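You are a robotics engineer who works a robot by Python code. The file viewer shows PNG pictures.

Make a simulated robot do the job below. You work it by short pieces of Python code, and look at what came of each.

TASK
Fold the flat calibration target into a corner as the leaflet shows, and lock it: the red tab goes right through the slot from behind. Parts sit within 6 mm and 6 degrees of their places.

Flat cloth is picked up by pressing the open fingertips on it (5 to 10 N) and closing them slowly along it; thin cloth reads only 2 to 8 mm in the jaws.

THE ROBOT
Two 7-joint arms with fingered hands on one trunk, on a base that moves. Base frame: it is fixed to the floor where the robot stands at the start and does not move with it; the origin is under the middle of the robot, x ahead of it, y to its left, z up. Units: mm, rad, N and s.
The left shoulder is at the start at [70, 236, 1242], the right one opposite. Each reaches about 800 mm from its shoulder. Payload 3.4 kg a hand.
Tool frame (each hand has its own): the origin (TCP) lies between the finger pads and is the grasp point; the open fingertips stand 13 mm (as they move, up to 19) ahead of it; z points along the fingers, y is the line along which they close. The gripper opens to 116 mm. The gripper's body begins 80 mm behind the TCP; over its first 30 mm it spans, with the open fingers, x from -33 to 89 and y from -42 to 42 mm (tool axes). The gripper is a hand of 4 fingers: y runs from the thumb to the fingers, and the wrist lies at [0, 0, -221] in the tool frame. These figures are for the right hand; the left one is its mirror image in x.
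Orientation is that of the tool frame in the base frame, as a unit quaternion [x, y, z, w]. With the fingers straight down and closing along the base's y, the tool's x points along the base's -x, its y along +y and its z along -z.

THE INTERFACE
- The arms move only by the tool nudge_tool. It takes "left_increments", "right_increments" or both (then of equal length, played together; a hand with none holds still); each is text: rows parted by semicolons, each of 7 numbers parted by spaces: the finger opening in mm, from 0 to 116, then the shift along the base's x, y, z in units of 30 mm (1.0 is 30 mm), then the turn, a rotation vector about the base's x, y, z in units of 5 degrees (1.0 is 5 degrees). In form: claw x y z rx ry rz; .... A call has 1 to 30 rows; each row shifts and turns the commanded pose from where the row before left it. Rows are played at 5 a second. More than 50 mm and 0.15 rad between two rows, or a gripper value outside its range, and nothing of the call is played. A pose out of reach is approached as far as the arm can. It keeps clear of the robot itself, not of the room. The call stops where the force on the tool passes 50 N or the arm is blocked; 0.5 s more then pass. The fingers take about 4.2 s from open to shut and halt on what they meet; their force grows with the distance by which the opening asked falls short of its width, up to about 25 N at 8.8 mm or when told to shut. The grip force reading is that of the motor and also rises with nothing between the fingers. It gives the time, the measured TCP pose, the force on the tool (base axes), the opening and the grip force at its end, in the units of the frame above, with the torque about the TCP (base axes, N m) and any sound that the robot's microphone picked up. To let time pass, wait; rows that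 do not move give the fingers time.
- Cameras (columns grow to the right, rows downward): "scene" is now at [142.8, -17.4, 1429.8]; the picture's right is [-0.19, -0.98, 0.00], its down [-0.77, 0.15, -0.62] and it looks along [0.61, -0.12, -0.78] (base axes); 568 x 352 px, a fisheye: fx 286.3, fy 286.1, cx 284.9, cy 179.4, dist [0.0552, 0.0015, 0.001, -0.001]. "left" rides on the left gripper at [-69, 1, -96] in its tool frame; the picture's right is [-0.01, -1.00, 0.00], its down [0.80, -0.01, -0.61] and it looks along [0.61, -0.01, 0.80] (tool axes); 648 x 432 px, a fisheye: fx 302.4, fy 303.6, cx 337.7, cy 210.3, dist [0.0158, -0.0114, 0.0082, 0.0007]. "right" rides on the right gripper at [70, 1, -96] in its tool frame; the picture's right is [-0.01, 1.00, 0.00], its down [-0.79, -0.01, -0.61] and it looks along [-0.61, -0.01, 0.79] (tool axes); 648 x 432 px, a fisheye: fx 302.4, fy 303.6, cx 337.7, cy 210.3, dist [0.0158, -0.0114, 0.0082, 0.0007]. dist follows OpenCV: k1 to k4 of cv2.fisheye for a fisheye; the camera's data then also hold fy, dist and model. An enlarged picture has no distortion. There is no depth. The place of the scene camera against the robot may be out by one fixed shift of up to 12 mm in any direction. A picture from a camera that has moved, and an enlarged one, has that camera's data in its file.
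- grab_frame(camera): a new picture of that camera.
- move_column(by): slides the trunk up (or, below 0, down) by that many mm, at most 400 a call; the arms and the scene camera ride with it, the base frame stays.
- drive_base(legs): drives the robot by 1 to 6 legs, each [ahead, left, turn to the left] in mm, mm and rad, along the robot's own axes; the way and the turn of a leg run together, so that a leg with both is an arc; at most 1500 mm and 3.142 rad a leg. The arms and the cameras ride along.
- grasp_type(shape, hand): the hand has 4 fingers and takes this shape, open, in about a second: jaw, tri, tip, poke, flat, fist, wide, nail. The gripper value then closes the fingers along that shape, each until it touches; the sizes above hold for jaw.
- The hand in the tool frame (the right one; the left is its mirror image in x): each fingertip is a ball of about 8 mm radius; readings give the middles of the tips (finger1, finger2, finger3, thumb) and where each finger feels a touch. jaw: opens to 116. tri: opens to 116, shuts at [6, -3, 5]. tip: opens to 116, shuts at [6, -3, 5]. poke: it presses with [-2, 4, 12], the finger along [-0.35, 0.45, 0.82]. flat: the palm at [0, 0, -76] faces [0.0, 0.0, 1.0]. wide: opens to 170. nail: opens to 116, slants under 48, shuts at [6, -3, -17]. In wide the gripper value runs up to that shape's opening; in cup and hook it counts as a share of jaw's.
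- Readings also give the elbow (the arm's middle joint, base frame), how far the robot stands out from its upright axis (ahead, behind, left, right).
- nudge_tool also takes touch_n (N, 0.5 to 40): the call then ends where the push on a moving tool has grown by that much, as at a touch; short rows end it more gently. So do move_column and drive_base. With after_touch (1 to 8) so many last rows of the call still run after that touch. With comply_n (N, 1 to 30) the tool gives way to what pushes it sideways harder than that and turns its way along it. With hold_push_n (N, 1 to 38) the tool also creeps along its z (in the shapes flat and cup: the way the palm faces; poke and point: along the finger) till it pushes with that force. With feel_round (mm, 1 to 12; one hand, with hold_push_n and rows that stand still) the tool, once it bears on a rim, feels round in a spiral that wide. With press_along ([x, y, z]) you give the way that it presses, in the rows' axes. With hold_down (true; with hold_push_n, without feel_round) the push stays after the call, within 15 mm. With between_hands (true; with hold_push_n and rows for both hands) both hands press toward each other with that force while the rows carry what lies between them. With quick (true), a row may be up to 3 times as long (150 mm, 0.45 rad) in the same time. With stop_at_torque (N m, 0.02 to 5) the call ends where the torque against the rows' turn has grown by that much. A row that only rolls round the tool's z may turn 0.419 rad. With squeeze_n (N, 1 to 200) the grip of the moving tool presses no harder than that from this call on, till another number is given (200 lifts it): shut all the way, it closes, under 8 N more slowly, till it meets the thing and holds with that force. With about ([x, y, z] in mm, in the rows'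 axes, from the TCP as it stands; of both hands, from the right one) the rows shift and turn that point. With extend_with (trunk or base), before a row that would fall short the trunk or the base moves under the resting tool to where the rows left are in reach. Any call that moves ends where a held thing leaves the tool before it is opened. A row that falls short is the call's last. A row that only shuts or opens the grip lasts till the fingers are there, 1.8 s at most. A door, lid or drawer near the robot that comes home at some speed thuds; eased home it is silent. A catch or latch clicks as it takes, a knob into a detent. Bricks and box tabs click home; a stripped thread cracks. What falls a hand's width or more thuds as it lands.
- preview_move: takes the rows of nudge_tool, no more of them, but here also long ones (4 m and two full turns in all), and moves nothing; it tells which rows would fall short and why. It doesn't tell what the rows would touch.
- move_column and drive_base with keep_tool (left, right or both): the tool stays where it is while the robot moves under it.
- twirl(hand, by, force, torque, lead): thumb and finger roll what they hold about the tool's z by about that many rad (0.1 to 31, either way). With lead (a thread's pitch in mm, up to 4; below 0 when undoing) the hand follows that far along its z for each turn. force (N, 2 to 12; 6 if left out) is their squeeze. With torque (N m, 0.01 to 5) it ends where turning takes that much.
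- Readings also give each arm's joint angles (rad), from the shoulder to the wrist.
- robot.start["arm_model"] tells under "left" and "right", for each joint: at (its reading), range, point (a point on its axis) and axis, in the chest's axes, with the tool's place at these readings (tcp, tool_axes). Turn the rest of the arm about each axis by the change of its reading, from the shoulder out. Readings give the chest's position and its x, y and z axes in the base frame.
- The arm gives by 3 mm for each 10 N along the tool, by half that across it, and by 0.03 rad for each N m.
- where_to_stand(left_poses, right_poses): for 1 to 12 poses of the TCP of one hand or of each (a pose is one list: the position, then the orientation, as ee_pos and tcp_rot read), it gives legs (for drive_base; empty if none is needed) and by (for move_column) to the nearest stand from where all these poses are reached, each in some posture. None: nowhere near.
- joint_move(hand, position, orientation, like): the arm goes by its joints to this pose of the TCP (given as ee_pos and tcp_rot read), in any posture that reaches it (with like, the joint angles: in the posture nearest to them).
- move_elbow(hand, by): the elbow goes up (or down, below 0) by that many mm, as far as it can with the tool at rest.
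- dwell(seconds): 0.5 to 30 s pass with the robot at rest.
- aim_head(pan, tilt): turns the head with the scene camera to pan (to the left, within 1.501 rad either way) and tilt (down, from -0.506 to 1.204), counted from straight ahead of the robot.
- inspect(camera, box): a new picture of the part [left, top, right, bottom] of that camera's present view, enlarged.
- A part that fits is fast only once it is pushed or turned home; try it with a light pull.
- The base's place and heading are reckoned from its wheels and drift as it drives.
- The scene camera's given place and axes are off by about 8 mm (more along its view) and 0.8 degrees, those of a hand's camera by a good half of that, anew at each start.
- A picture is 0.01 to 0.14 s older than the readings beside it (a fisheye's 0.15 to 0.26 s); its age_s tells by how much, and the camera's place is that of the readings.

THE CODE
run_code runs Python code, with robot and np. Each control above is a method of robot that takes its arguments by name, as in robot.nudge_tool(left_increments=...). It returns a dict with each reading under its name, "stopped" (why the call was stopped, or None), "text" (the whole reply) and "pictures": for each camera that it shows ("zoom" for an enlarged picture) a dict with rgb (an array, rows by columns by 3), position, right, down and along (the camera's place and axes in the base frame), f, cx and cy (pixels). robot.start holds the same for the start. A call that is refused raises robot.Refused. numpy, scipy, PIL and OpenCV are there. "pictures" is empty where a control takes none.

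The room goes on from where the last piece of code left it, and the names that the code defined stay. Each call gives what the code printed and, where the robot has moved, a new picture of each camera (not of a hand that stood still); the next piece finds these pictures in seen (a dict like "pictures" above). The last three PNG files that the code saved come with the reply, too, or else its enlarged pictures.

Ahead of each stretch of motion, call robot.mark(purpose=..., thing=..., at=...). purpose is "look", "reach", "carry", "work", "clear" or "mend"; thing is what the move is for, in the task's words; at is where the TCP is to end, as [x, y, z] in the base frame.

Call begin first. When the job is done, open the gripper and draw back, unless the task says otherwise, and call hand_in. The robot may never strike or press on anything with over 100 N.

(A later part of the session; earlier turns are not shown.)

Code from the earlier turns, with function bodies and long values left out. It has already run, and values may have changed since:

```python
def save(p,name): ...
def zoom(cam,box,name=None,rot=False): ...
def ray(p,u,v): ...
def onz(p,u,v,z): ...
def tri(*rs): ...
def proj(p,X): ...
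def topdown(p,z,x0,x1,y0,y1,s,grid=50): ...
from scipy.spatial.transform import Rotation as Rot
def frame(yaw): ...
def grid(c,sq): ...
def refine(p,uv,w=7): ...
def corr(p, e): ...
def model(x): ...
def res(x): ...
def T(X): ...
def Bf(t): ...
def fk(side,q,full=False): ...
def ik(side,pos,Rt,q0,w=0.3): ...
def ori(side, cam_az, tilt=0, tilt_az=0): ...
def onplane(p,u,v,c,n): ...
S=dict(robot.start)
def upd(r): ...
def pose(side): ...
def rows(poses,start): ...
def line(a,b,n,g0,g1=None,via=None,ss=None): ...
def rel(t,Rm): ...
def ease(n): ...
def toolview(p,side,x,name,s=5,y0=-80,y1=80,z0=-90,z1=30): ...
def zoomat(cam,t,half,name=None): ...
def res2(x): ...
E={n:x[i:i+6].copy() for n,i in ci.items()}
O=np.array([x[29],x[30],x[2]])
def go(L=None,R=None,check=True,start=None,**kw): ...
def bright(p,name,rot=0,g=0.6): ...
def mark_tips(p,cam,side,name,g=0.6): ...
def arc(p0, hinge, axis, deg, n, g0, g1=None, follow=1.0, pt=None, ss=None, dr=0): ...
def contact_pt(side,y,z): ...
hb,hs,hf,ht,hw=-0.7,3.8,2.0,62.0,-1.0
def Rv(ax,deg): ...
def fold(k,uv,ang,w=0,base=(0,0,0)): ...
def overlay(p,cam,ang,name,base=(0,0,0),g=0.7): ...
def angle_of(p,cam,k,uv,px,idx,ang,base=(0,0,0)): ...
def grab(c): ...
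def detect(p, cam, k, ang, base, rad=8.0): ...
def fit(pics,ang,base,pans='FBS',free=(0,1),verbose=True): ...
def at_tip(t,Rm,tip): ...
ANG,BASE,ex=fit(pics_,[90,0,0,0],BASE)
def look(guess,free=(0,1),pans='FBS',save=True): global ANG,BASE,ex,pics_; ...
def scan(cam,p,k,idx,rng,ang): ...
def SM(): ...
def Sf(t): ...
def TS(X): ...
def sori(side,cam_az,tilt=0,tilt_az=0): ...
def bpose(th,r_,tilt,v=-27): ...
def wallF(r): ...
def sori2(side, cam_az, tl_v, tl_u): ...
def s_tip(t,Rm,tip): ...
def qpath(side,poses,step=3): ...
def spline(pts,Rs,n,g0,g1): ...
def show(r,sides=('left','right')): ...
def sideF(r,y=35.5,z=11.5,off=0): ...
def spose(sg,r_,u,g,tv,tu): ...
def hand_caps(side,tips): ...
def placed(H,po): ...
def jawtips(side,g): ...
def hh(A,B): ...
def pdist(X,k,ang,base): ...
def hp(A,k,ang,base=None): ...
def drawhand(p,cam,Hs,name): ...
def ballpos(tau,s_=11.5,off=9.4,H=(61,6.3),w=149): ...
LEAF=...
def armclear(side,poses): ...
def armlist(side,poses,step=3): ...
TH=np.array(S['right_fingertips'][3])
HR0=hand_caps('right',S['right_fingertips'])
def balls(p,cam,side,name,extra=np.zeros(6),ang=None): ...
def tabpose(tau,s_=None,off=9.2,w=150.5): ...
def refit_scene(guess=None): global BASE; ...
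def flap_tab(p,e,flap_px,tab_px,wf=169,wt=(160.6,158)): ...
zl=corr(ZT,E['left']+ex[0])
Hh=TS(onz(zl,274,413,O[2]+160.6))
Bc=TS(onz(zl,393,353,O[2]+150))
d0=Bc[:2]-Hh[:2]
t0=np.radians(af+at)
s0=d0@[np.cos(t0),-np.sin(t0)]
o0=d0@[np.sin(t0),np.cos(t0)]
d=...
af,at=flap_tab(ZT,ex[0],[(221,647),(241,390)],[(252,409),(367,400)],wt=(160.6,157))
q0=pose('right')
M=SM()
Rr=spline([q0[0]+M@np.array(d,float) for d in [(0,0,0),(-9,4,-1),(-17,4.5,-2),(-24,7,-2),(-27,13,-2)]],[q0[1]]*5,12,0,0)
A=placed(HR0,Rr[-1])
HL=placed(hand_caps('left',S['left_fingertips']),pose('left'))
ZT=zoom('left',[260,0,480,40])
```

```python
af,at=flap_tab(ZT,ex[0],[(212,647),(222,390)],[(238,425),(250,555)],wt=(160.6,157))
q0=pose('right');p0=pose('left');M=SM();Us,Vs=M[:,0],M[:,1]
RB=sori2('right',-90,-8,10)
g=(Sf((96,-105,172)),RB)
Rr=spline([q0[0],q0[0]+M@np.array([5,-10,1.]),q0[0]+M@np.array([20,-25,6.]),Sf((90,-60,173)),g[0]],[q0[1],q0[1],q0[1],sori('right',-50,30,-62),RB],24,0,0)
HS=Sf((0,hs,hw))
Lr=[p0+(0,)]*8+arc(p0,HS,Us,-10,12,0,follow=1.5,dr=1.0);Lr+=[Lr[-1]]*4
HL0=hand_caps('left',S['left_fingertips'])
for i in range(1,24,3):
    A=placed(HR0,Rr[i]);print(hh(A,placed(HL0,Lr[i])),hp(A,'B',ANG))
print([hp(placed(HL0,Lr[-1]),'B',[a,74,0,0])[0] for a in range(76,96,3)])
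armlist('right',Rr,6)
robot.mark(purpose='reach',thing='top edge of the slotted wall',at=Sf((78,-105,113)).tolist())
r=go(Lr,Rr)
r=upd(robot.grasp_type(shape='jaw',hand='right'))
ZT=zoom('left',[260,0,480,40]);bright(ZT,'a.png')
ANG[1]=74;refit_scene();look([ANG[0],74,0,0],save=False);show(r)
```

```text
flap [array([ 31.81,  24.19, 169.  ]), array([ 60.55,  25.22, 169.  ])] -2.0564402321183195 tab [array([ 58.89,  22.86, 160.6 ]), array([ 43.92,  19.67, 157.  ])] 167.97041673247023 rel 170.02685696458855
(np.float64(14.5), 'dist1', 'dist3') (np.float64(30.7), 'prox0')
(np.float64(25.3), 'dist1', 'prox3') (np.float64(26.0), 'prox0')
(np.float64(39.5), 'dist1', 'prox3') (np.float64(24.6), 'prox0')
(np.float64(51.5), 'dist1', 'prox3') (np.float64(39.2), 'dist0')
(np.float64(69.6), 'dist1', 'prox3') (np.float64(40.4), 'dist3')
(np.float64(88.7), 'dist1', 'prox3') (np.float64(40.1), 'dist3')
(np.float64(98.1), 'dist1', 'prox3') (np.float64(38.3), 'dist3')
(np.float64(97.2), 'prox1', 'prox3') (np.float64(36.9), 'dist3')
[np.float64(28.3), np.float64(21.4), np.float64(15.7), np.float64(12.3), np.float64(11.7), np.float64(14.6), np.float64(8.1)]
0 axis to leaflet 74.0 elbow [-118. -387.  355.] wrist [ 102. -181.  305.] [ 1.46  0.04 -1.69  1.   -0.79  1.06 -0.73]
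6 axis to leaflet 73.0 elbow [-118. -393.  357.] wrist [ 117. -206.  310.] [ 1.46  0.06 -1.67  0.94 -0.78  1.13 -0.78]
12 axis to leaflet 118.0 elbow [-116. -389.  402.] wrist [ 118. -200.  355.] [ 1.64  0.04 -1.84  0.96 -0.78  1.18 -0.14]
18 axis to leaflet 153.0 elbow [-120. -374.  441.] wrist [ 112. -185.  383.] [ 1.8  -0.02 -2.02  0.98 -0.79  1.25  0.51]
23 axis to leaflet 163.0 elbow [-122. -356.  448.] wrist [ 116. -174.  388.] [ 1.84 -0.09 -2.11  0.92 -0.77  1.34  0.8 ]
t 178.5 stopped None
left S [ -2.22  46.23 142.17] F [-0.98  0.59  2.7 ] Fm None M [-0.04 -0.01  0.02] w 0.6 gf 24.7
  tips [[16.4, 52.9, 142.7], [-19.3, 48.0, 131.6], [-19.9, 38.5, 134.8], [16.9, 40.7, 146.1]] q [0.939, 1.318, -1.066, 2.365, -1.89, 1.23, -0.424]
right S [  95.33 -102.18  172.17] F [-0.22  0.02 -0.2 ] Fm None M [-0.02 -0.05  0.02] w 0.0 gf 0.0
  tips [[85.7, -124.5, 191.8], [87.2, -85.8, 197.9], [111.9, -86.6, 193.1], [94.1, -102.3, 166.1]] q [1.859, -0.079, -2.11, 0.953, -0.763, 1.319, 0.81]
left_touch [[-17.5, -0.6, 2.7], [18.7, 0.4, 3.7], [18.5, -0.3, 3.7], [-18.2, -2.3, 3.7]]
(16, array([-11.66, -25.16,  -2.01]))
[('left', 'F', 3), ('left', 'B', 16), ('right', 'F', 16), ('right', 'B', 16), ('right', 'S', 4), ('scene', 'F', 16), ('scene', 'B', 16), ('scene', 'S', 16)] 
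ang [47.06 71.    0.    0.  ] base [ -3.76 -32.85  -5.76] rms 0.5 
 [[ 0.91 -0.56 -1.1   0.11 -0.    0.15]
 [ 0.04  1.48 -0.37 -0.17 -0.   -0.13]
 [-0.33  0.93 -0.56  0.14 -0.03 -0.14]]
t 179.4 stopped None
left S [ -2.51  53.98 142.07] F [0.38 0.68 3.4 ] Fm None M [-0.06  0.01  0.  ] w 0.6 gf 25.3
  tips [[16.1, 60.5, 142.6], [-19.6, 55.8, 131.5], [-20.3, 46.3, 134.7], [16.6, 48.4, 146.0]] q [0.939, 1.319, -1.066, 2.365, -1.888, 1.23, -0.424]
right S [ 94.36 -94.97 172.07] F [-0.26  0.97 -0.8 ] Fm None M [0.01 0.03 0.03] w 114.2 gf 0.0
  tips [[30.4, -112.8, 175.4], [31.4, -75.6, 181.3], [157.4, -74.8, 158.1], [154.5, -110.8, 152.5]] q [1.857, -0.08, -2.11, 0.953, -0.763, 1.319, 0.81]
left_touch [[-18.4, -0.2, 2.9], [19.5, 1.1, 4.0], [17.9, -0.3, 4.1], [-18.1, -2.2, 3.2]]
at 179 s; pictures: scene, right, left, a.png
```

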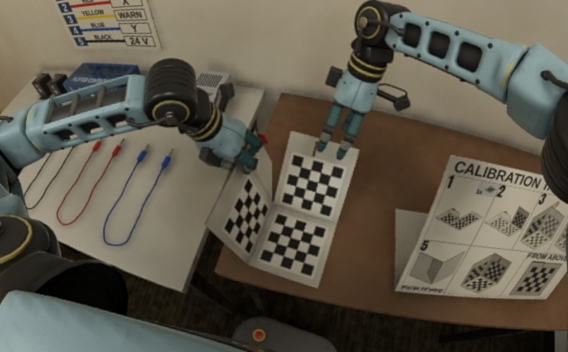

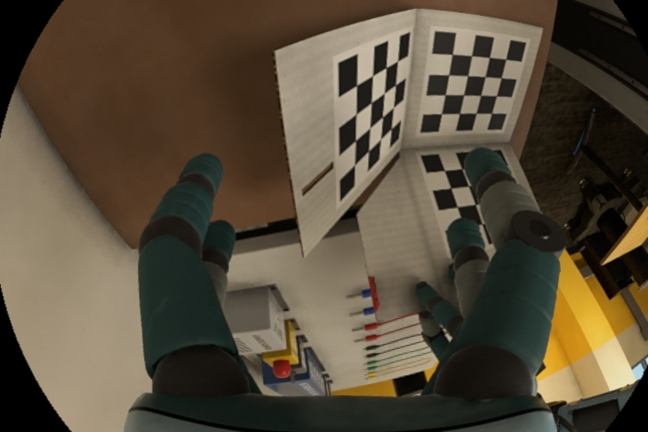

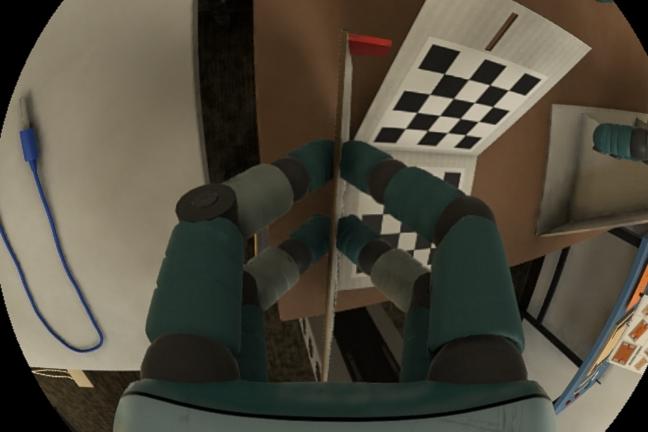

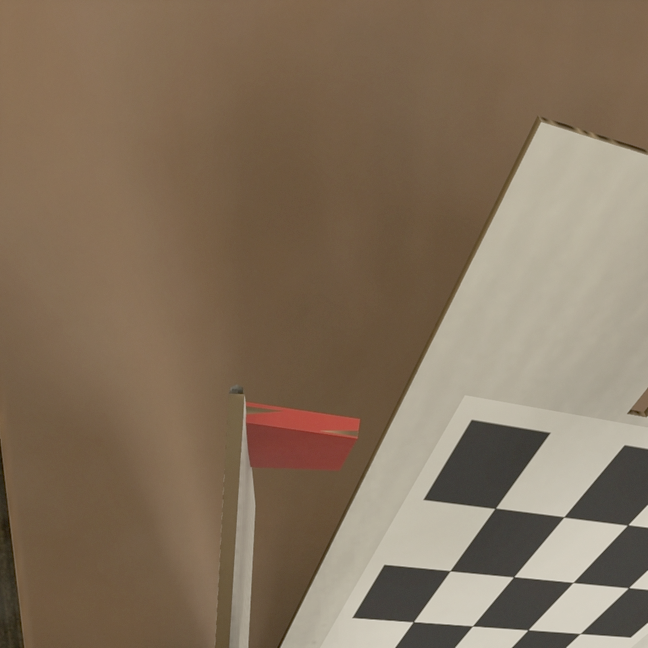

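```python
def rbpose(th,r_,g,tu,v=-108,tv=-8):
    ph=np.radians(th)-np.arcsin(9.5/r_)
    return s_tip((hb+r_*np.cos(ph),v,hw+r_*np.sin(ph)),sori2('right',-90,tv,tu),(0,-8.2-g/2,4.7))+(g,)
q0=pose('right');a=rbpose(42,158,66,10)
Rr=line(q0,a[:2],11,66,via=Sf((100,-105,120)))
for s_ in ease(17):
    th=42+s_*(88.5-42)
    Rr.append(rbpose(th,np.interp(th,[42,60],[158,148]),np.interp(th,[50,88.5],[66,14]),np.interp(th,[60,88.5],[10,0])))
Rr+=[Rr[-1][:2]+(0,)]*2
HL=placed(hand_caps('left',S['left_fingertips']),pose('left'))
for i in list(range(2,30,3)):
    gg=max(Rr[i][2],114-5.4*(i+1)) if i<11 else Rr[i][2]
    A=placed(hand_caps('right',jawtips('right',gg)),Rr[i]);print(i,TS(Rr[i][0]).round(),hh(A,HL)[0],hp(A,'B',ANG) if i<12 else '',(np.linalg.norm(A[0][:,None]-LEAF[None],axis=2).min(1)-A[1]).min().round())
armlist('right',Rr,6)
robot.mark(purpose='work',thing='bring the slotted wall upright and hold it',at=Rr[-1][0].tolist())
r=go(R=Rr,squeeze_n=25)
ANG[0]=90;refit_scene();look([90,ANG[1],0,90]);show(r)
```

```text
2 [ 96. -99. 154.] 89.4 (np.float64(28.6), 'dist3') 94.0
5 [  94. -104.  127.] 97.1 (np.float64(17.9), 'dist2') 95.0
8 [  86. -108.  112.] 101.1 (np.float64(10.7), 'dist2') 93.0
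11 [  82. -109.  110.] 101.2 (np.float64(7.3), 'dist2') 90.0
14 [  67. -109.  121.] 97.9  77.0
17 [  48. -109.  133.] 96.9  63.0
20 [  31. -109.  143.] 93.9  53.0
23 [  11. -109.  149.] 92.4  52.0
26 [  -1. -109.  151.] 92.3  55.0
29 [  -3. -109.  151.] 92.2  56.0
0 axis to leaflet 161.0 elbow [-122. -355.  447.] wrist [ 115. -173.  385.] [ 1.84 -0.09 -2.11  0.92 -0.76  1.33  0.79]
6 axis to leaflet 125.0 elbow [-118. -362.  427.] wrist [ 111. -182.  336.] [ 1.77 -0.07 -2.16  0.96 -0.8   1.24  0.78]
12 axis to leaflet 121.0 elbow [-118. -371.  432.] wrist [  98. -183.  329.] [ 1.79 -0.04 -2.17  1.06 -0.81  1.18  0.82]
18 axis to leaflet 143.0 elbow [-127. -392.  468.] wrist [  58. -179.  353.] [ 1.92  0.05 -2.16  1.34 -0.82  1.1   0.95]
24 axis to leaflet 168.0 elbow [-146. -403.  512.] wrist [  -6. -173.  369.] [ 2.09  0.09 -2.2   1.66 -0.92  0.91  1.17]
29 axis to leaflet 173.0 elbow [-150. -402.  521.] wrist [ -20. -171.  370.] [ 2.13  0.09 -2.21  1.72 -0.94  0.87  1.22]
t 185.5 stopped stopped in row 28 (right hand): the held thing left the tool; the commanded pose is now the measured one
left S [ -1.52  53.07 140.77] F [-0.48  0.14  0.5 ] Fm None M [-0.06  0.02 -0.03] w 1.7 gf 25.5
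  tips [[17.8, 59.6, 142.2], [-18.6, 54.9, 130.2], [-18.4, 43.9, 133.6], [17.6, 47.5, 144.7]] q [0.935, 1.314, -1.07, 2.361, -1.894, 1.227, -0.426]
right S [  -1.86 -110.71  151.77] F [ 0.31 -0.52  0.7 ] Fm None M [ 0.02 -0.02  0.  ] w 14.2 gf 0.0
  tips [[-18.2, -127.9, 144.0], [-17.9, -91.5, 149.7], [14.4, -91.5, 150.3], [14.4, -127.7, 143.8]] q [2.147, 0.089, -2.215, 1.733, -0.939, 0.859, 1.223]
left_touch [[-18.0, 0.2, 3.7], [19.6, 0.7, 3.9], [18.4, -1.4, 4.1], [-17.9, -2.2, 4.0]]
(16, array([-11.76, -32.85,  -1.76]))
[('left', 'F', 3), ('right', 'F', 15), ('right', 'S', 3), ('scene', 'F', 16), ('scene', 'B', 16), ('scene', 'S', 16)] 
ang [89.04 69.94  0.   90.  ] base [ -4.03 -36.6   -5.86] rms 0.45 
 [[ 0.52  0.27 -0.07 -0.06  0.11  0.01]
 [-0.29  0.94 -0.85 -0.12  0.    0.1 ]
 [-0.43 -0.31 -0.41 -0.02 -0.05 -0.1 ]]
t 185.5 stopped stopped in row 28 (right hand): the held thing left the tool; the commanded pose is now the measured one
left S [ -1.73  56.82 140.77] F [-0.48  0.14  0.5 ] Fm None M [-0.06  0.02 -0.03] w 1.7 gf 25.5
  tips [[17.6, 63.4, 142.2], [-18.8, 58.6, 130.2], [-18.6, 47.6, 133.6], [17.4, 51.3, 144.7]] q [0.935, 1.314, -1.07, 2.361, -1.894, 1.227, -0.426]
right S [  -1.79 -106.96  151.77] F [ 0.31 -0.52  0.7 ] Fm None M [ 0.02 -0.02  0.  ] w 14.2 gf 0.0
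  tips [[-18.1, -124.1, 144.0], [-17.9, -87.8, 149.7], [14.4, -87.8, 150.3], [14.5, -123.9, 143.8]] q [2.147, 0.089, -2.215, 1.733, -0.939, 0.859, 1.223]
left_touch [[-18.0, 0.2, 3.7], [19.6, 0.7, 3.9], [18.4, -1.4, 4.1], [-17.9, -2.2, 4.0]]
at 186 s; pictures: scene, right, a.png, b.png, c.png
```

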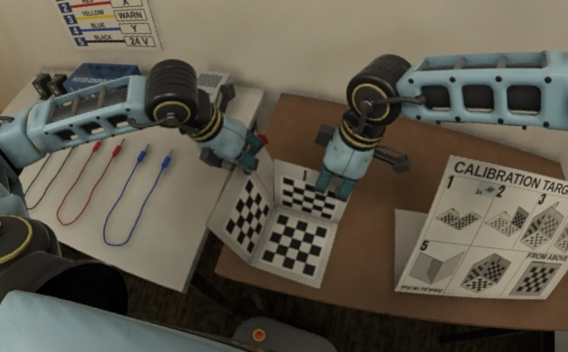

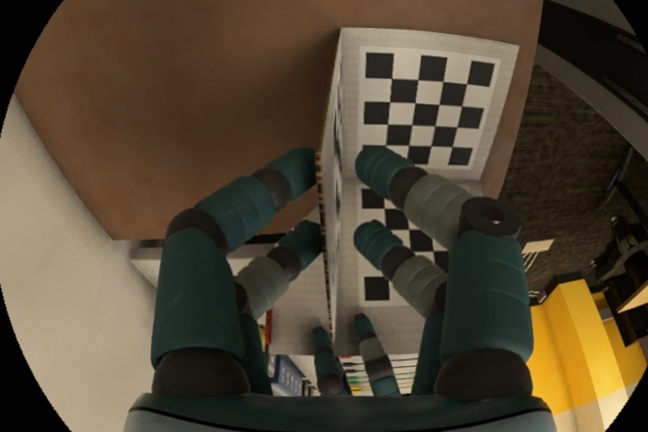

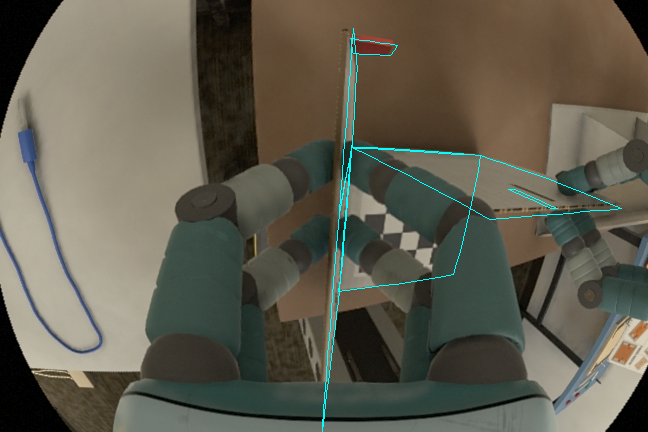

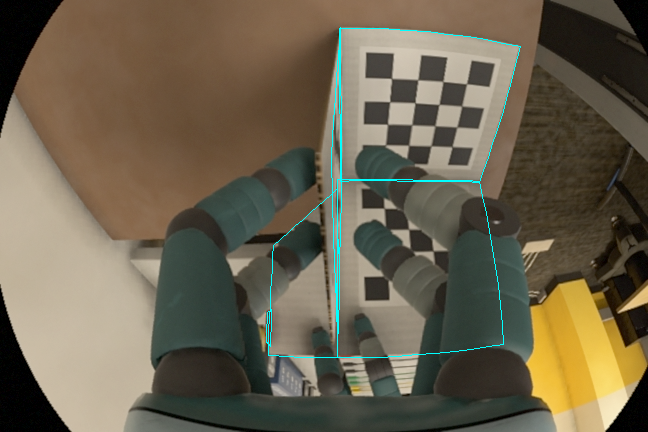

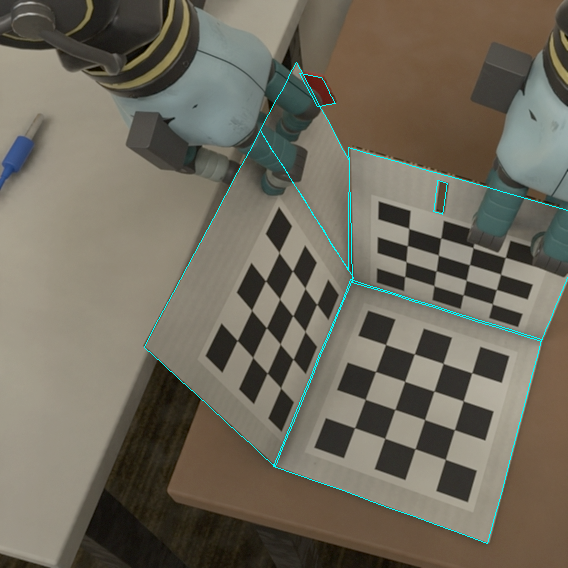

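```python
r=upd(robot.nudge_tool(right_increments='; '.join(['0 0 0 0 0 0 0']*2),squeeze_n=25))
r=upd(robot.nudge_tool(right_increments='; '.join(['0 0 0 0 0 0 0']*6),hold_push_n=11,press_along=[0,0,-1],hold_down=True))
look([90,ANG[1],0,90],save=False);show(r)
def wallpt(sg,u,r_,off):
    a=np.radians(sg);return np.array([u,hs+r_*np.cos(a)+off*np.sin(a),hw+r_*np.sin(a)-off*np.cos(a)])
def Apose(A,Rm,g): return s_tip(A,Rm,(19,8.2+g/2,4.7))+(g,)
def spun(spin,tv,tu): return SM()@Rv((0,1,0),tu)@Rv((-1,0,0),tv)@SM().T@sori('left',spin)
def ABpose(sg,ph,s_,tilt,r_=152,g=50,offB=9.5,offA=9.5):
    d=g+16.4;p_=np.radians(ph);bu=hf+s_*np.cos(p_)+offB*np.sin(p_);bo=-s_*np.sin(p_)+offB*np.cos(p_)
    A=wallpt(sg,bu-np.sqrt(d*d-(offA-bo)**2),r_,offA);B_=wallpt(sg,bu,r_,bo)
    y=(A-B_)/np.linalg.norm(A-B_);z=np.array([0,0,-1.]);z-=y*(z@y);z/=np.linalg.norm(z);x=np.cross(y,z)
    z=z*np.cos(np.radians(tilt))+x*np.sin(np.radians(tilt));x=np.cross(y,z)
    return Apose(A,SM()@np.stack([x,y,z],1),g)
p0=pose('left');print(np.degrees(Rot.from_matrix(spun(2,16,-17)@p0[1].T).as_rotvec()))
La=[];an=[]
for s_ in ease(20):
    sg=70+6*s_
    La.append(Apose(wallpt(sg,np.interp(s_,[0,1],[-19,-6]),np.interp(s_,[0,.45],[142.5,162]),np.interp(s_,[0,.2],[7,9.5])),spun(np.interp(s_,[0,.25,1],[2,8,94]),np.interp(s_,[0,.5],[16,30]),np.interp(s_,[0,.5],[-17,-21])),min(50,6+110*s_)));an.append([90.4,sg,-1,90])
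Lb=[]
for s_ in ease(8):
    sg=76+13.3*s_
    Lb.append(Apose(wallpt(sg,-6-9.4*s_,162-10*s_,9.5),spun(94-4*s_,30-14*s_,-21*(1-s_)),50));an.append([90.4,sg,-1,90])
Lc=[]
for s_ in ease(12):
    Lc.append(ABpose(89.3,90*s_,49-2*s_,16-6*s_));an.append([90.4,89.3,90*s_,90])
HR=placed(hand_caps('right',S['right_fingertips']),pose('right'))
for i,(po,a) in enumerate(zip(La+Lb+Lc,an)):
    A=placed(hand_caps('left',jawtips('left',po[2])),po);m_=A[2]!='dist1';A2=(A[0][m_],A[1][m_],A[2][m_])
    print(i,round(po[2]),[(float(x_[0]),)+x_[1:] for x_ in (hh(A,HR),hp(A,'B',a),hp(A2,'S',a),hp(A2,'L',a),hp(A,'T',a))],float(hp(A,'S',a)[0]))
qpath('left',La+Lb+Lc,5)
print(robot.preview_move(left_increments=rows((La+Lb+Lc)[1::2],p0))['text'])
```

```text
[('left', 'F', 3), ('right', 'F', 16), ('right', 'S', 2), ('scene', 'F', 16), ('scene', 'B', 16), ('scene', 'S', 16)] 
ang [90.2 69.9  0.  90. ] base [ -4.58 -36.57  -5.84] rms 0.48 
 [[ 0.41  0.19 -0.14 -0.05  0.09  0.03]
 [-0.58  0.86 -1.21 -0.16 -0.06  0.02]
 [-0.68 -0.04 -0.56  0.01 -0.05 -0.13]]
t 188.7 stopped None
left S [ -1.6   56.9  140.67] F [-0.69 -0.16  0.6 ] Fm [ 0.32 -0.25  0.47] M [-0.08  0.08 -0.02] w 1.7 gf 25.0
  tips [[17.7, 63.4, 142.1], [-18.7, 58.7, 130.1], [-18.5, 47.7, 133.5], [17.5, 51.3, 144.6]] q [0.935, 1.312, -1.07, 2.358, -1.894, 1.227, -0.426]
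right S [  -0.51 -107.49  150.17] F [-0.09 -0.89  9.8 ] Fm [ 0.   -0.4   9.51] M [ 0.04 -0.01  0.04] w 0.2 gf 25.6
  tips [[-6.3, -125.2, 143.6], [-6.7, -88.3, 148.9], [4.2, -88.7, 149.0], [4.3, -124.8, 144.0]] q [2.14, 0.087, -2.217, 1.73, -0.941, 0.855, 1.22]
left_touch [[-18.6, 0.3, 3.0], [18.7, 1.8, 3.1], [18.1, -0.6, 3.3], [-18.7, -1.7, 4.2]]
right_still pressing with 11
right_touch [[19.4, 1.6, 3.7], [-18.7, 2.2, 3.2], [-19.7, -0.4, 4.2], [17.8, -0.5, 4.0]]
[-0.41 -1.03 -5.87]
0 7 [(86.3, 'prox2', 'dist1'), (13.5, 'dist3'), (6.9, 'dist0'), (-4.9, 'dist0'), (34.6, 'dist0')] -2.3
1 10 [(85.3, 'prox2', 'dist1'), (14.2, 'dist3'), (7.4, 'dist0'), (-4.2, 'dist0'), (34.3, 'dist0')] -2.0
2 14 [(83.0, 'prox3', 'box'), (15.2, 'dist3'), (8.2, 'dist0'), (-3.2, 'dist0'), (34.0, 'dist0')] -1.6
3 20 [(79.1, 'prox3', 'box'), (16.6, 'dist3'), (9.3, 'dist0'), (-1.8, 'dist0'), (33.6, 'dist0')] -0.9
4 27 [(74.7, 'prox3', 'box'), (14.1, 'dist2'), (10.8, 'dist0'), (-0.1, 'dist0'), (33.2, 'dist0')] -0.2
5 34 [(70.3, 'prox3', 'box'), (10.1, 'dist2'), (12.0, 'dist0'), (1.0, 'dist0'), (32.8, 'dist0')] 0.0
6 40 [(66.5, 'prox2', 'box'), (2.6, 'dist2'), (15.1, 'dist0'), (5.7, 'dist0'), (33.8, 'dist0')] 0.0
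7 47 [(62.9, 'prox2', 'box'), (3.8, 'dist2'), (18.2, 'dist0'), (10.2, 'dist0'), (35.6, 'dist3')] 0.0
8 50 [(65.7, 'prox2', 'box'), (12.9, 'dist2'), (21.2, 'dist0'), (14.4, 'dist0'), (33.3, 'dist3')] -0.0
9 50 [(72.6, 'prox2', 'box'), (20.3, 'dist2'), (24.0, 'dist0'), (18.4, 'dist0'), (29.5, 'dist3')] 0.0
10 50 [(79.5, 'prox2', 'box'), (26.8, 'dist2'), (26.6, 'dist0'), (19.9, 'dist3'), (25.3, 'dist3')] -0.0
11 50 [(87.8, 'prox2', 'box'), (33.6, 'dist2'), (29.0, 'dist0'), (13.9, 'dist3'), (21.5, 'dist3')] 0.0
12 50 [(97.2, 'dist2', 'box'), (40.3, 'dist2'), (27.9, 'prox1'), (9.7, 'dist3'), (18.0, 'dist3')] 0.0
13 50 [(106.2, 'dist2', 'prox2'), (45.5, 'dist1'), (26.1, 'prox1'), (9.2, 'dist3'), (17.0, 'dist3')] 0.0
14 50 [(112.1, 'dist2', 'prox2'), (44.4, 'dist1'), (24.2, 'prox1'), (12.9, 'dist3'), (19.1, 'dist3')] -0.0
15 50 [(118.3, 'dist2', 'prox2'), (43.3, 'dist1'), (22.4, 'prox1'), (10.2, 'dist2'), (19.6, 'dist2')] 0.0
16 50 [(123.5, 'dist2', 'prox2'), (42.4, 'dist1'), (21.0, 'prox1'), (7.1, 'dist2'), (16.5, 'dist2')] 0.0
17 50 [(124.6, 'dist1', 'dist1'), (41.7, 'dist1'), (20.1, 'prox1'), (6.0, 'dist2'), (15.0, 'dist2')] 0.0
18 50 [(124.2, 'dist1', 'dist1'), (41.3, 'dist1'), (19.5, 'prox1'), (6.1, 'dist2'), (14.5, 'dist2')] -0.0
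19 50 [(124.0, 'dist1', 'dist1'), (41.1, 'dist1'), (19.3, 'prox1'), (6.3, 'dist2'), (14.5, 'dist2')] 0.0
20 50 [(121.9, 'dist1', 'dist1'), (39.0, 'dist1'), (19.2, 'prox1'), (5.0, 'dist2'), (13.1, 'dist2')] 0.0
21 50 [(117.7, 'dist1', 'dist1'), (34.9, 'dist1'), (19.0, 'prox1'), (2.7, 'dist2'), (10.4, 'dist2')] 0.0
22 50 [(110.3, 'box', 'box'), (29.0, 'dist1'), (18.8, 'prox1'), (0.1, 'dist2'), (6.6, 'dist2')] -0.0
23 50 [(99.6, 'box', 'box'), (23.3, 'dist1'), (18.6, 'prox1'), (-0.2, 'dist2'), (3.8, 'dist2')] 0.0
24 50 [(89.1, 'box', 'box'), (18.0, 'dist1'), (18.5, 'prox1'), (-0.1, 'dist2'), (2.7, 'dist2')] 0.0
25 50 [(78.8, 'box', 'box'), (13.3, 'dist1'), (18.4, 'prox1'), (-0.3, 'dist2'), (2.5, 'dist2')] -0.0
26 50 [(72.2, 'box', 'box'), (10.8, 'dist1'), (18.4, 'prox1'), (-0.7, 'dist2'), (2.2, 'dist2')] -0.0
27 50 [(69.0, 'box', 'box'), (9.7, 'dist1'), (18.3, 'prox1'), (-0.9, 'dist2'), (2.1, 'dist2')] -0.0
28 50 [(67.9, 'box', 'box'), (9.5, 'dist1'), (18.7, 'prox1'), (-0.0, 'dist2'), (3.1, 'dist2')] -0.0
29 50 [(65.5, 'box', 'box'), (9.1, 'dist1'), (19.6, 'prox1'), (0.0, 'dist2'), (3.2, 'dist2')] 0.0
30 50 [(62.0, 'box', 'box'), (8.6, 'dist1'), (20.8, 'prox1'), (0.0, 'dist2'), (3.4, 'dist2')] 0.0
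31 50 [(57.1, 'box', 'box'), (8.1, 'dist1'), (22.3, 'prox1'), (0.0, 'dist2'), (3.6, 'dist2')] -0.0
32 50 [(51.1, 'box', 'box'), (7.8, 'dist1'), (24.1, 'prox1'), (0.0, 'dist2'), (3.9, 'dist2')] -0.0
33 50 [(45.4, 'box', 'box'), (7.8, 'dist1'), (25.6, 'prox1'), (0.0, 'dist2'), (4.2, 'dist2')] 0.0
34 50 [(38.2, 'dist2', 'prox2'), (8.3, 'dist1'), (26.8, 'prox1'), (0.0, 'dist2'), (4.5, 'dist2')] -0.0
35 50 [(27.5, 'prox2', 'prox2'), (9.4, 'dist1'), (26.4, 'dist0'), (0.0, 'dist2'), (4.9, 'dist2')] -0.0
36 50 [(20.7, 'prox2', 'prox2'), (11.1, 'dist1'), (24.0, 'dist0'), (0.0, 'dist2'), (5.3, 'dist2')] 0.0
37 50 [(17.4, 'prox2', 'prox2'), (9.2, 'dist2'), (22.2, 'dist0'), (0.0, 'dist2'), (5.7, 'dist2')] -0.0
38 50 [(16.2, 'prox2', 'prox2'), (5.6, 'dist2'), (20.9, 'dist0'), (0.0, 'dist2'), (5.9, 'dist2')] -0.0
39 50 [(16.0, 'prox2', 'prox2'), (3.8, 'dist2'), (20.4, 'dist0'), (0.0, 'dist2'), (6.0, 'dist2')] -0.0
4 [ 0.93  1.36 -1.04  2.34 -1.78  1.11 -0.53] 0.0 elbow [-226.  348.  350.]
9 [ 0.9   1.44 -1.    2.28 -1.57  0.94 -0.24] 0.0 elbow [-243.  356.  362.]
14 [ 0.89  1.44 -1.01  2.22 -1.53  0.92  0.31] 0.0 elbow [-245.  357.  363.]
19 [ 0.87  1.47 -1.02  2.21 -1.51  0.89  0.64] 0.0 elbow [-249.  359.  365.]
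24 [ 1.02  1.18 -1.06  2.1  -1.6   1.32  0.87] 0.0 elbow [-188.  325.  334.]
29 [ 1.1   1.   -1.11  1.98 -1.59  1.52  0.84] 0.0 elbow [-151.  294.  323.]
34 [ 1.19  0.81 -1.17  1.83 -1.59  1.69  0.27] 0.0 elbow [-115.  252.  321.]
39 [ 1.21  0.76 -1.2   1.86 -1.61  1.73  0.06] 0.0 elbow [-107.  241.  322.]
every row is in reach
left fingertips at the last pose, as now bent (base frame): [[707.0, -73.0, 1000.0], [670.0, -79.0, 1005.0], [672.0, -91.0, 1005.0], [709.0, -85.0, 1000.0]]
at 189 s; pictures: scene, right, 310_zoom.png
```

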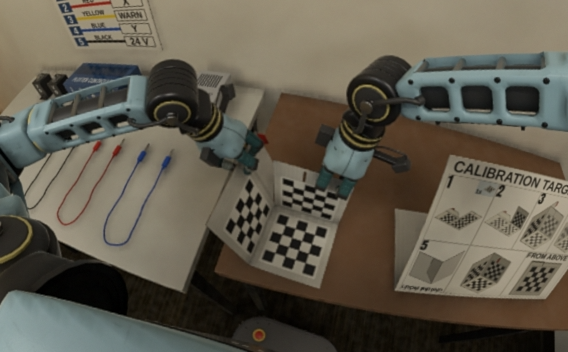

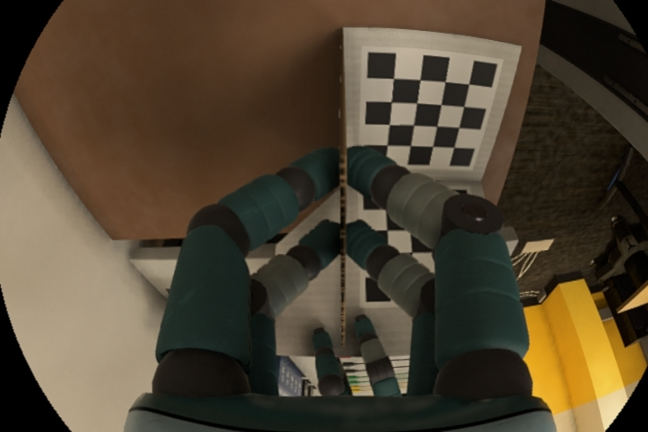

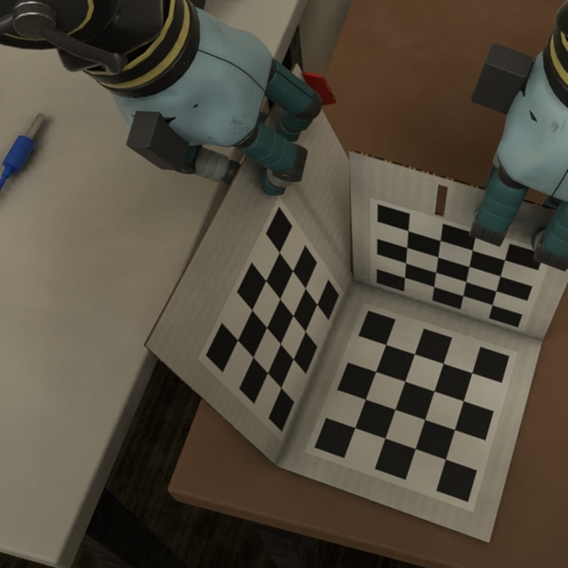

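```python
La=[];an=[]
for i,s_ in enumerate(ease(21)):
    sg=np.interp(s_,[0,.3,.6,1],[70,68.5,69,73]);gg=min(50,2+5.2*i)
    La.append(Apose(wallpt(sg,np.interp(s_,[0,1],[-19,-6]),np.interp(s_,[0.04,.5],[142.5,162]),np.interp(s_,[0,.15],[9,9.5])),spun(np.interp(s_,[0,.25,1],[8,12,94]),np.interp(s_,[0.03,.5],[16,31]),np.interp(s_,[0,.5],[-17,-21])),gg));an.append([90.3,sg,-1,90])
Lb=[]
for s_ in ease(9):
    sg=73+16.3*s_
    Lb.append(Apose(wallpt(sg,-6-9.4*s_,162-10*s_,9.5),spun(94-4*s_**2,31-15*s_,-21*(1-s_)),50));an.append([90.3,sg,-1,90])
out=[]
for i,(po,a) in enumerate(zip(La+Lb,an)):
    A=placed(hand_caps('left',jawtips('left',po[2])),po);m_=A[2]!='dist1';A2=(A[0][m_],A[1][m_],A[2][m_])
    out.append([hp(A,'B',a)[0],hp(A2,'L',a)[0],hp(A,'T',a)[0]])
print(np.array(out).T)
robot.mark(purpose='work',thing='bring the side wall to the corner',at=Lb[-1][0].tolist())
r=go([(p,Rm,50) for p,Rm,g in La+Lb])
ANG[1]=89;look([90,89,0,90],save=False);show(r)
p=zoomat('left',(15,-10,160),110);bright(p,'a.png');balls(p,'left','left','b.png',ex[0],ANG)
p=zoomat('right',(15,0,160),60);bright(p,'c.png')
```

```text
[[20.6 18.4 17.3 16.6 16.2 15.5 13.6 13.  15.2 22.1 29.8 36.5 42.9 49.  55.  54.  52.4 51.1 50.1 49.5 49.1 47.2 43.5 37.9 30.7 23.8 17.5 13.3 10.9  9.9]
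 [-1.3  1.1  1.5  2.   2.6  3.   6.1 10.2 14.  17.6 21.1 15.5 10.7  8.2  9.3 13.7  9.1  6.4  5.5  5.5  5.7  4.7  3.1  1.2  0.3  0.7  0.6  0.  -0.5 -0.9]
 [33.6 33.  32.3 31.9 31.9 32.8 30.8 28.3 26.7 26.6 24.7 21.5 18.6 16.5 16.8 19.5 18.3 15.7 14.5 14.1 14.  13.  11.   8.3  5.3  3.5  3.4  3.   2.3  2.1]]
t 195.3 stopped None
left S [ 18.13  33.62 150.97] F [-0.62 -0.34  0.  ] Fm None M [ 0.   -0.01 -0.01] w 50.3 gf 0.0
  tips [[-15.3, 50.9, 142.5], [-14.9, 14.0, 152.8], [51.4, 13.9, 151.9], [50.6, 50.6, 141.7]] q [1.049, 1.031, -1.054, 2.019, -1.614, 1.513, 0.937]
right S [  -0.72 -107.79  149.97] F [ 0.42 -0.27 11.  ] Fm None M [ 0.03  0.02 -0.01] w 0.2 gf 24.9
  tips [[-6.5, -125.4, 143.4], [-6.9, -88.6, 148.7], [4.0, -89.0, 148.8], [4.1, -125.1, 143.8]] q [2.142, 0.089, -2.218, 1.733, -0.942, 0.852, 1.225]
right_still pressing with 11
right_touch [[19.4, 2.1, 3.9], [-19.1, 1.9, 4.0], [-19.6, -0.2, 3.9], [18.3, 0.9, 4.0]]
[('right', 'F', 16), ('scene', 'F', 16), ('scene', 'B', 16), ('scene', 'S', 16)] 
ang [90.23 88.86  0.   90.  ] base [ -3.78 -38.32  -5.91] rms 0.44 
 [[ 0.   -0.    0.   -0.    0.    0.  ]
 [-0.01 -0.18  0.3   0.   -0.06  0.02]
 [ 0.08 -0.33 -0.61  0.05  0.07 -0.09]]
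t 195.3 stopped None
left S [ 17.12  35.29 150.97] F [-0.62 -0.34  0.  ] Fm None M [ 0.   -0.01 -0.01] w 50.3 gf 0.0
  tips [[-16.3, 52.6, 142.5], [-15.9, 15.7, 152.8], [50.4, 15.6, 151.9], [49.6, 52.3, 141.7]] q [1.049, 1.031, -1.054, 2.019, -1.614, 1.513, 0.937]
right S [  -1.57 -106.13  149.97] F [ 0.42 -0.27 11.  ] Fm None M [ 0.03  0.02 -0.01] w 0.2 gf 24.9
  tips [[-7.3, -123.8, 143.4], [-7.8, -87.0, 148.7], [3.1, -87.4, 148.8], [3.3, -123.4, 143.8]] q [2.142, 0.089, -2.218, 1.733, -0.942, 0.852, 1.225]
right_still pressing with 11
right_touch [[19.4, 2.1, 3.9], [-19.1, 1.9, 4.0], [-19.6, -0.2, 3.9], [18.3, 0.9, 4.0]]
at 195 s; pictures: scene, left, a.png, b.png, c.png
```

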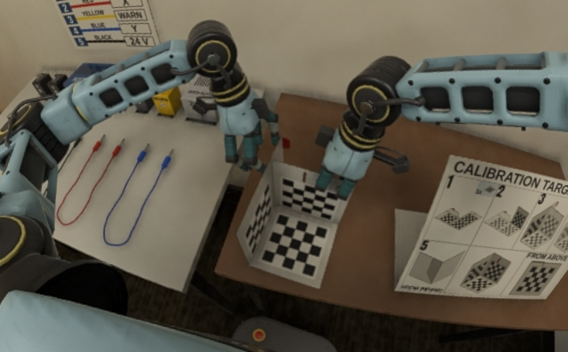

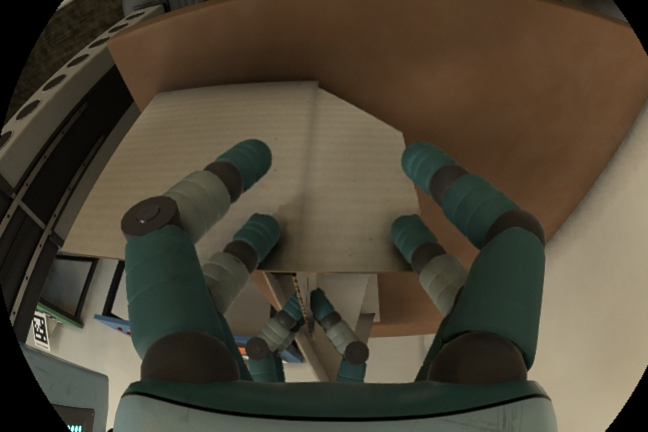

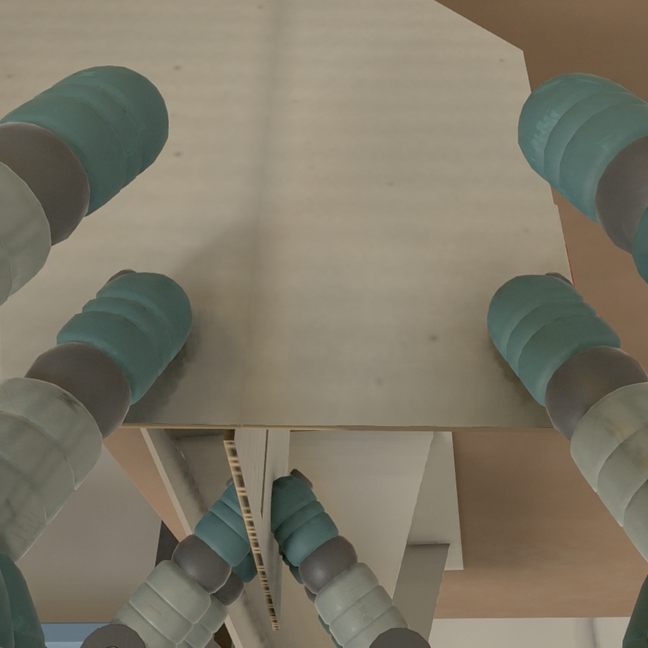

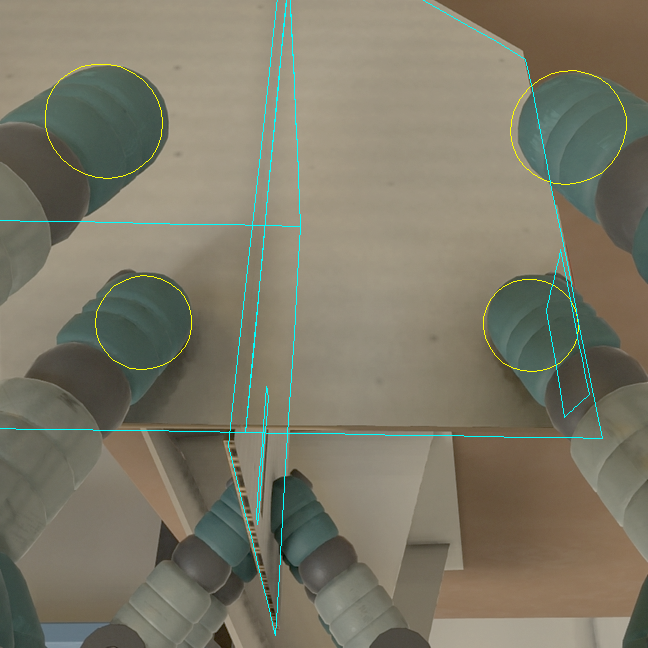

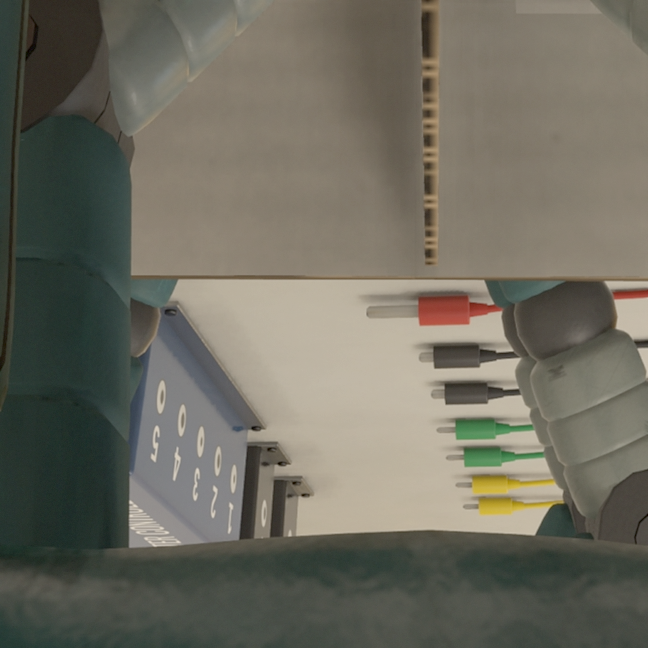

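```python
robot.mark(purpose='work',thing='fold the flap so the red tab goes through the slot',at=ABpose(89.8,90,47,10)[0].tolist())
Lc=[ABpose(89+0.6*min(1,2*s_),62*s_,48.6-1.2*s_,16-4*s_) for s_ in ease(14)]
r=go(Lc+[Lc[-1]]*2,touch_n=8)
look([90,89.5,62,90],save=False);show(r)
def views():
    global PLz,PRz,PSz
    PLz=zoomat('left',(15,-35,160),70);bright(PLz,'a.png')
    PRz=zoomat('right',(12,-50,155),60);bright(PRz,'b.png')
    PSz=zoomat('scene',(10,-40,155),28);bright(PSz,'c.png')
views()
```

```text
t 198.8 stopped None
left S [ 23.67   4.6  151.27] F [ 1.59  1.15 -0.6 ] Fm [ 1.61  0.76 -0.78] M [0.01 0.01 0.09] w 50.5 gf 0.0
  tips [[12.5, 40.7, 143.7], [-13.7, 13.9, 151.7], [33.4, -32.8, 151.2], [59.1, -5.8, 143.3]] q [1.18, 0.792, -1.161, 1.833, -1.595, 1.707, 0.236]
right S [  -1.45 -106.19  149.97] F [-0.42 -0.59 10.6 ] Fm [-0.07 -0.59 11.36] M [ 0.03  0.01 -0.03] w 0.2 gf 25.0
  tips [[-7.2, -123.9, 143.4], [-7.6, -87.0, 148.7], [3.3, -87.4, 148.8], [3.2, -124.2, 142.8]] q [2.143, 0.089, -2.217, 1.735, -0.942, 0.852, 1.225]
left_touch [None, None, [25.7, -31.7, 6.0], None]
right_still pressing with 11
right_touch [[19.6, 1.8, 3.9], [-18.9, 1.2, 3.9], [-19.1, -0.8, 4.3], [19.1, 0.0, 4.3]]
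[('right', 'F', 16), ('right', 'S', 2), ('scene', 'F', 16), ('scene', 'B', 16), ('scene', 'S', 16)] 
ang [89.99 90.47 62.   90.  ] base [ -4.78 -38.62  -5.83] rms 0.42 
 [[ 0.    0.    0.   -0.   -0.   -0.  ]
 [-0.05 -0.13  0.31  0.04 -0.    0.06]
 [ 0.1  -0.37 -0.78  0.01  0.07 -0.07]]
t 198.8 stopped None
left S [ 24.64   4.97 151.27] F [ 1.6   1.15 -0.6 ] Fm [ 1.62  0.76 -0.78] M [0.01 0.01 0.09] w 50.5 gf 0.0
  tips [[13.5, 41.1, 143.7], [-12.7, 14.3, 151.7], [34.3, -32.5, 151.2], [60.0, -5.5, 143.3]] q [1.18, 0.792, -1.161, 1.833, -1.595, 1.707, 0.236]
right S [  -0.62 -105.79  149.97] F [-0.42 -0.59 10.6 ] Fm [-0.08 -0.59 11.36] M [ 0.03  0.01 -0.03] w 0.2 gf 25.0
  tips [[-6.4, -123.4, 143.4], [-6.8, -86.6, 148.7], [4.1, -87.0, 148.8], [4.0, -123.8, 142.8]] q [2.143, 0.089, -2.217, 1.735, -0.942, 0.852, 1.225]
left_touch [None, None, [25.7, -31.7, 6.0], None]
right_still pressing with 11
right_touch [[19.6, 1.8, 3.9], [-18.9, 1.2, 3.9], [-19.1, -0.8, 4.3], [19.1, 0.0, 4.3]]
at 199 s; pictures: scene, left, a.png, b.png, c.png
```

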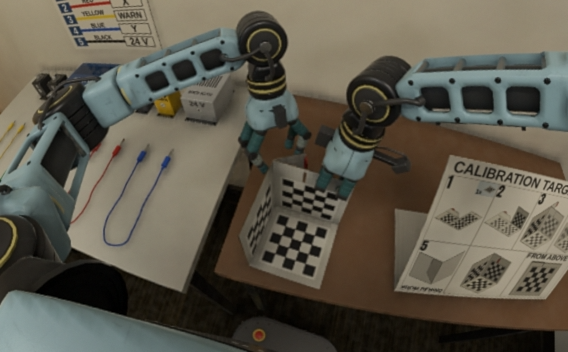

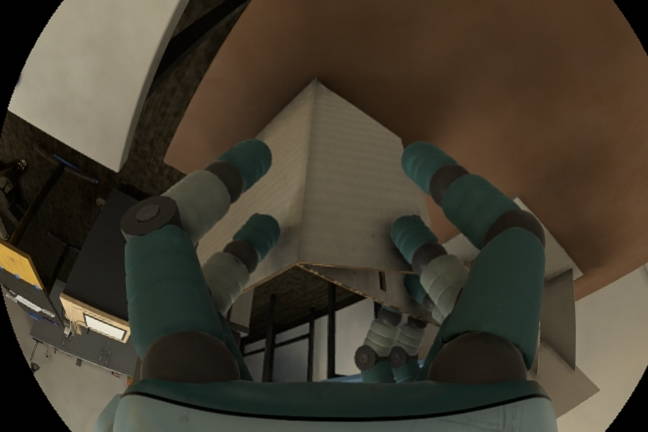

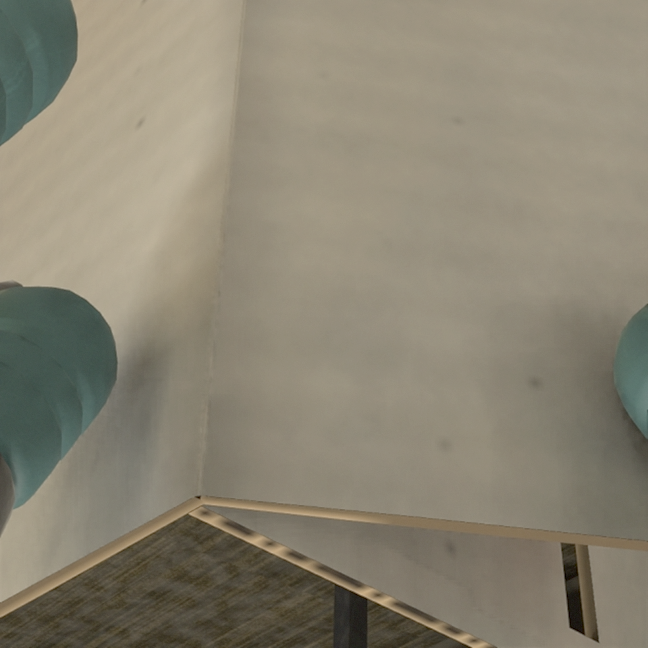

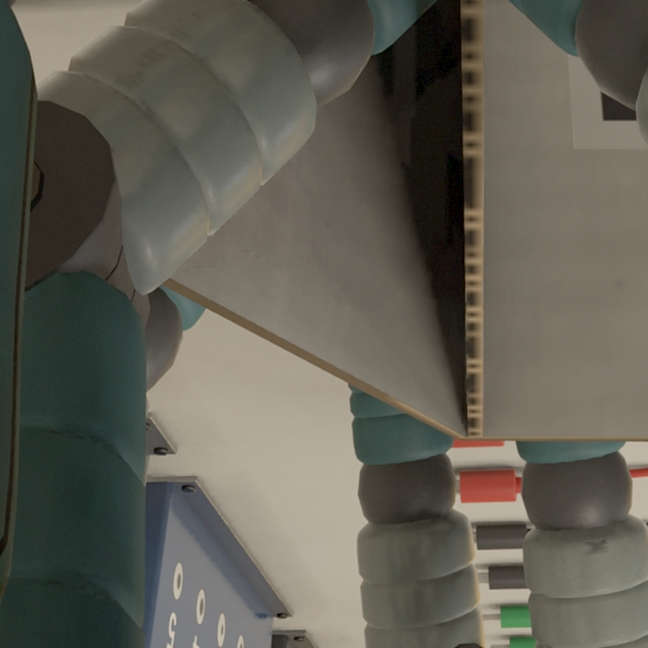

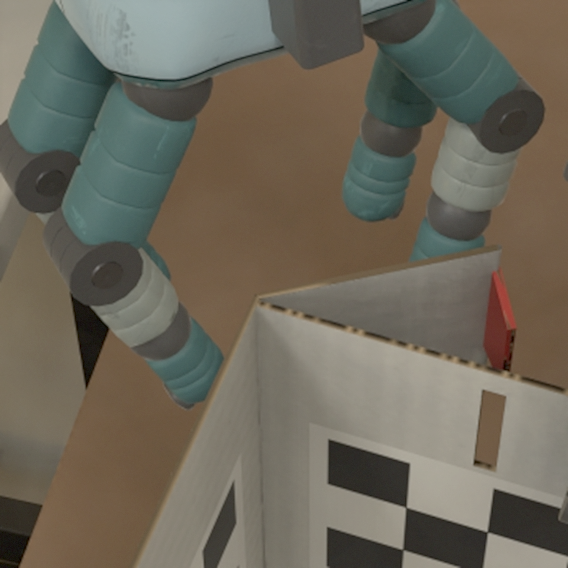

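```python
zs=corr(PSz,E['scene']+ex[2]);Us=SM()[:,0]
c0=TS(onz(zs,260,299,O[2]+169));fe=TS(onz(zs,499,248,O[2]+169));tr=TS(onz(zs,497,272,O[2]+160.6));tt=TS(onz(zs,512,331,O[2]+157))
print('corner',c0,'flap end',fe,'root',tr,'tip',tt)
print('tip radius',np.linalg.norm((tt-c0)[:2]),'root radius',np.linalg.norm((tr-c0)[:2]),'flap',-np.degrees(np.arctan2(*(fe-c0)[1::-1])),'tab',-np.degrees(np.arctan2(*(tt-tr)[1::-1])))
for uv in [(483,390),(505,395)]: X=TS(onz(zs,*uv,O[2]+161.8));print('slot',X,np.linalg.norm((X-c0)[:2]))
```

```text
corner [  1.08   1.66 169.  ] flap end [ 34.85 -47.6  169.  ] root [ 34.02 -47.99 160.6 ] tip [ 20.76 -56.08 157.  ]
tip radius 61.002775687904254 root radius 59.578238635618135 flap 55.567194249329624 tab 148.593256077762
slot [ -1.35 -55.14 161.8 ] 56.85278476164922
slot [ -0.97 -60.45 161.8 ] 62.142576773859375
at 199 s; pictures: none, as the robot has not moved
```

```python
def moveB(d,rot,n,hold=2,**kw):
    p0=pose('left');Bp=p0[0]+p0[1]@np.array([19,-33.2,4.7]);out=[]
    for s_ in np.arange(1,n+1)/n:
        Rm=Rv((0,0,-1),rot*s_);out.append((Bp+SM()@np.array(d,float)*s_+Rm@(p0[0]-Bp),Rm@p0[1],50))
    return go(out+[out[-1]]*hold,**kw)
r=moveB((-10.5,-4.7,0),6.4,6,touch_n=6)
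look([90,90,73,90],save=False);views()
PSz=zoomat('scene',(5,-35,155),22);bright(PSz,'c.png')
```

```text
t 200.9 stopped None
left S [ 16.07   1.05 152.17] F [0.91 0.14 0.  ] Fm [ 2.1   0.08 -0.02] M [0.02 0.01 0.05] w 50.5 gf 0.2
  tips [[9.1, 38.2, 144.5], [-19.9, 14.6, 152.5], [21.5, -37.1, 152.4], [50.1, -13.4, 144.3]] q [1.183, 0.78, -1.168, 1.843, -1.59, 1.723, 0.145]
right S [  -0.53 -105.75  149.97] F [-0.02 -0.22 10.3 ] Fm [-0.05 -0.03 11.02] M [-0.01  0.05 -0.02] w 0.2 gf 24.4
  tips [[-6.3, -123.4, 143.4], [-6.7, -86.6, 148.7], [4.2, -87.0, 148.8], [4.1, -123.7, 142.8]] q [2.143, 0.087, -2.217, 1.735, -0.942, 0.853, 1.225]
left_touch [None, None, [24.5, -29.2, 4.9], None]
right_still pressing with 11
right_touch [[19.8, 0.6, 3.3], [-19.1, 2.0, 3.4], [-18.8, -0.7, 3.5], [18.9, -1.7, 3.9]]
[('right', 'F', 16), ('right', 'S', 2), ('scene', 'F', 16), ('scene', 'B', 16), ('scene', 'S', 16)] 
ang [89.78 89.89 73.   90.  ] base [ -5.6  -38.25  -5.53] rms 0.47 
 [[-0.   -0.    0.   -0.   -0.   -0.  ]
 [-0.07 -0.23  0.46  0.02 -0.04  0.08]
 [ 0.13 -0.27 -0.68  0.04  0.06 -0.1 ]]
at 201 s; pictures: scene, left, a.png, b.png, c.png
```

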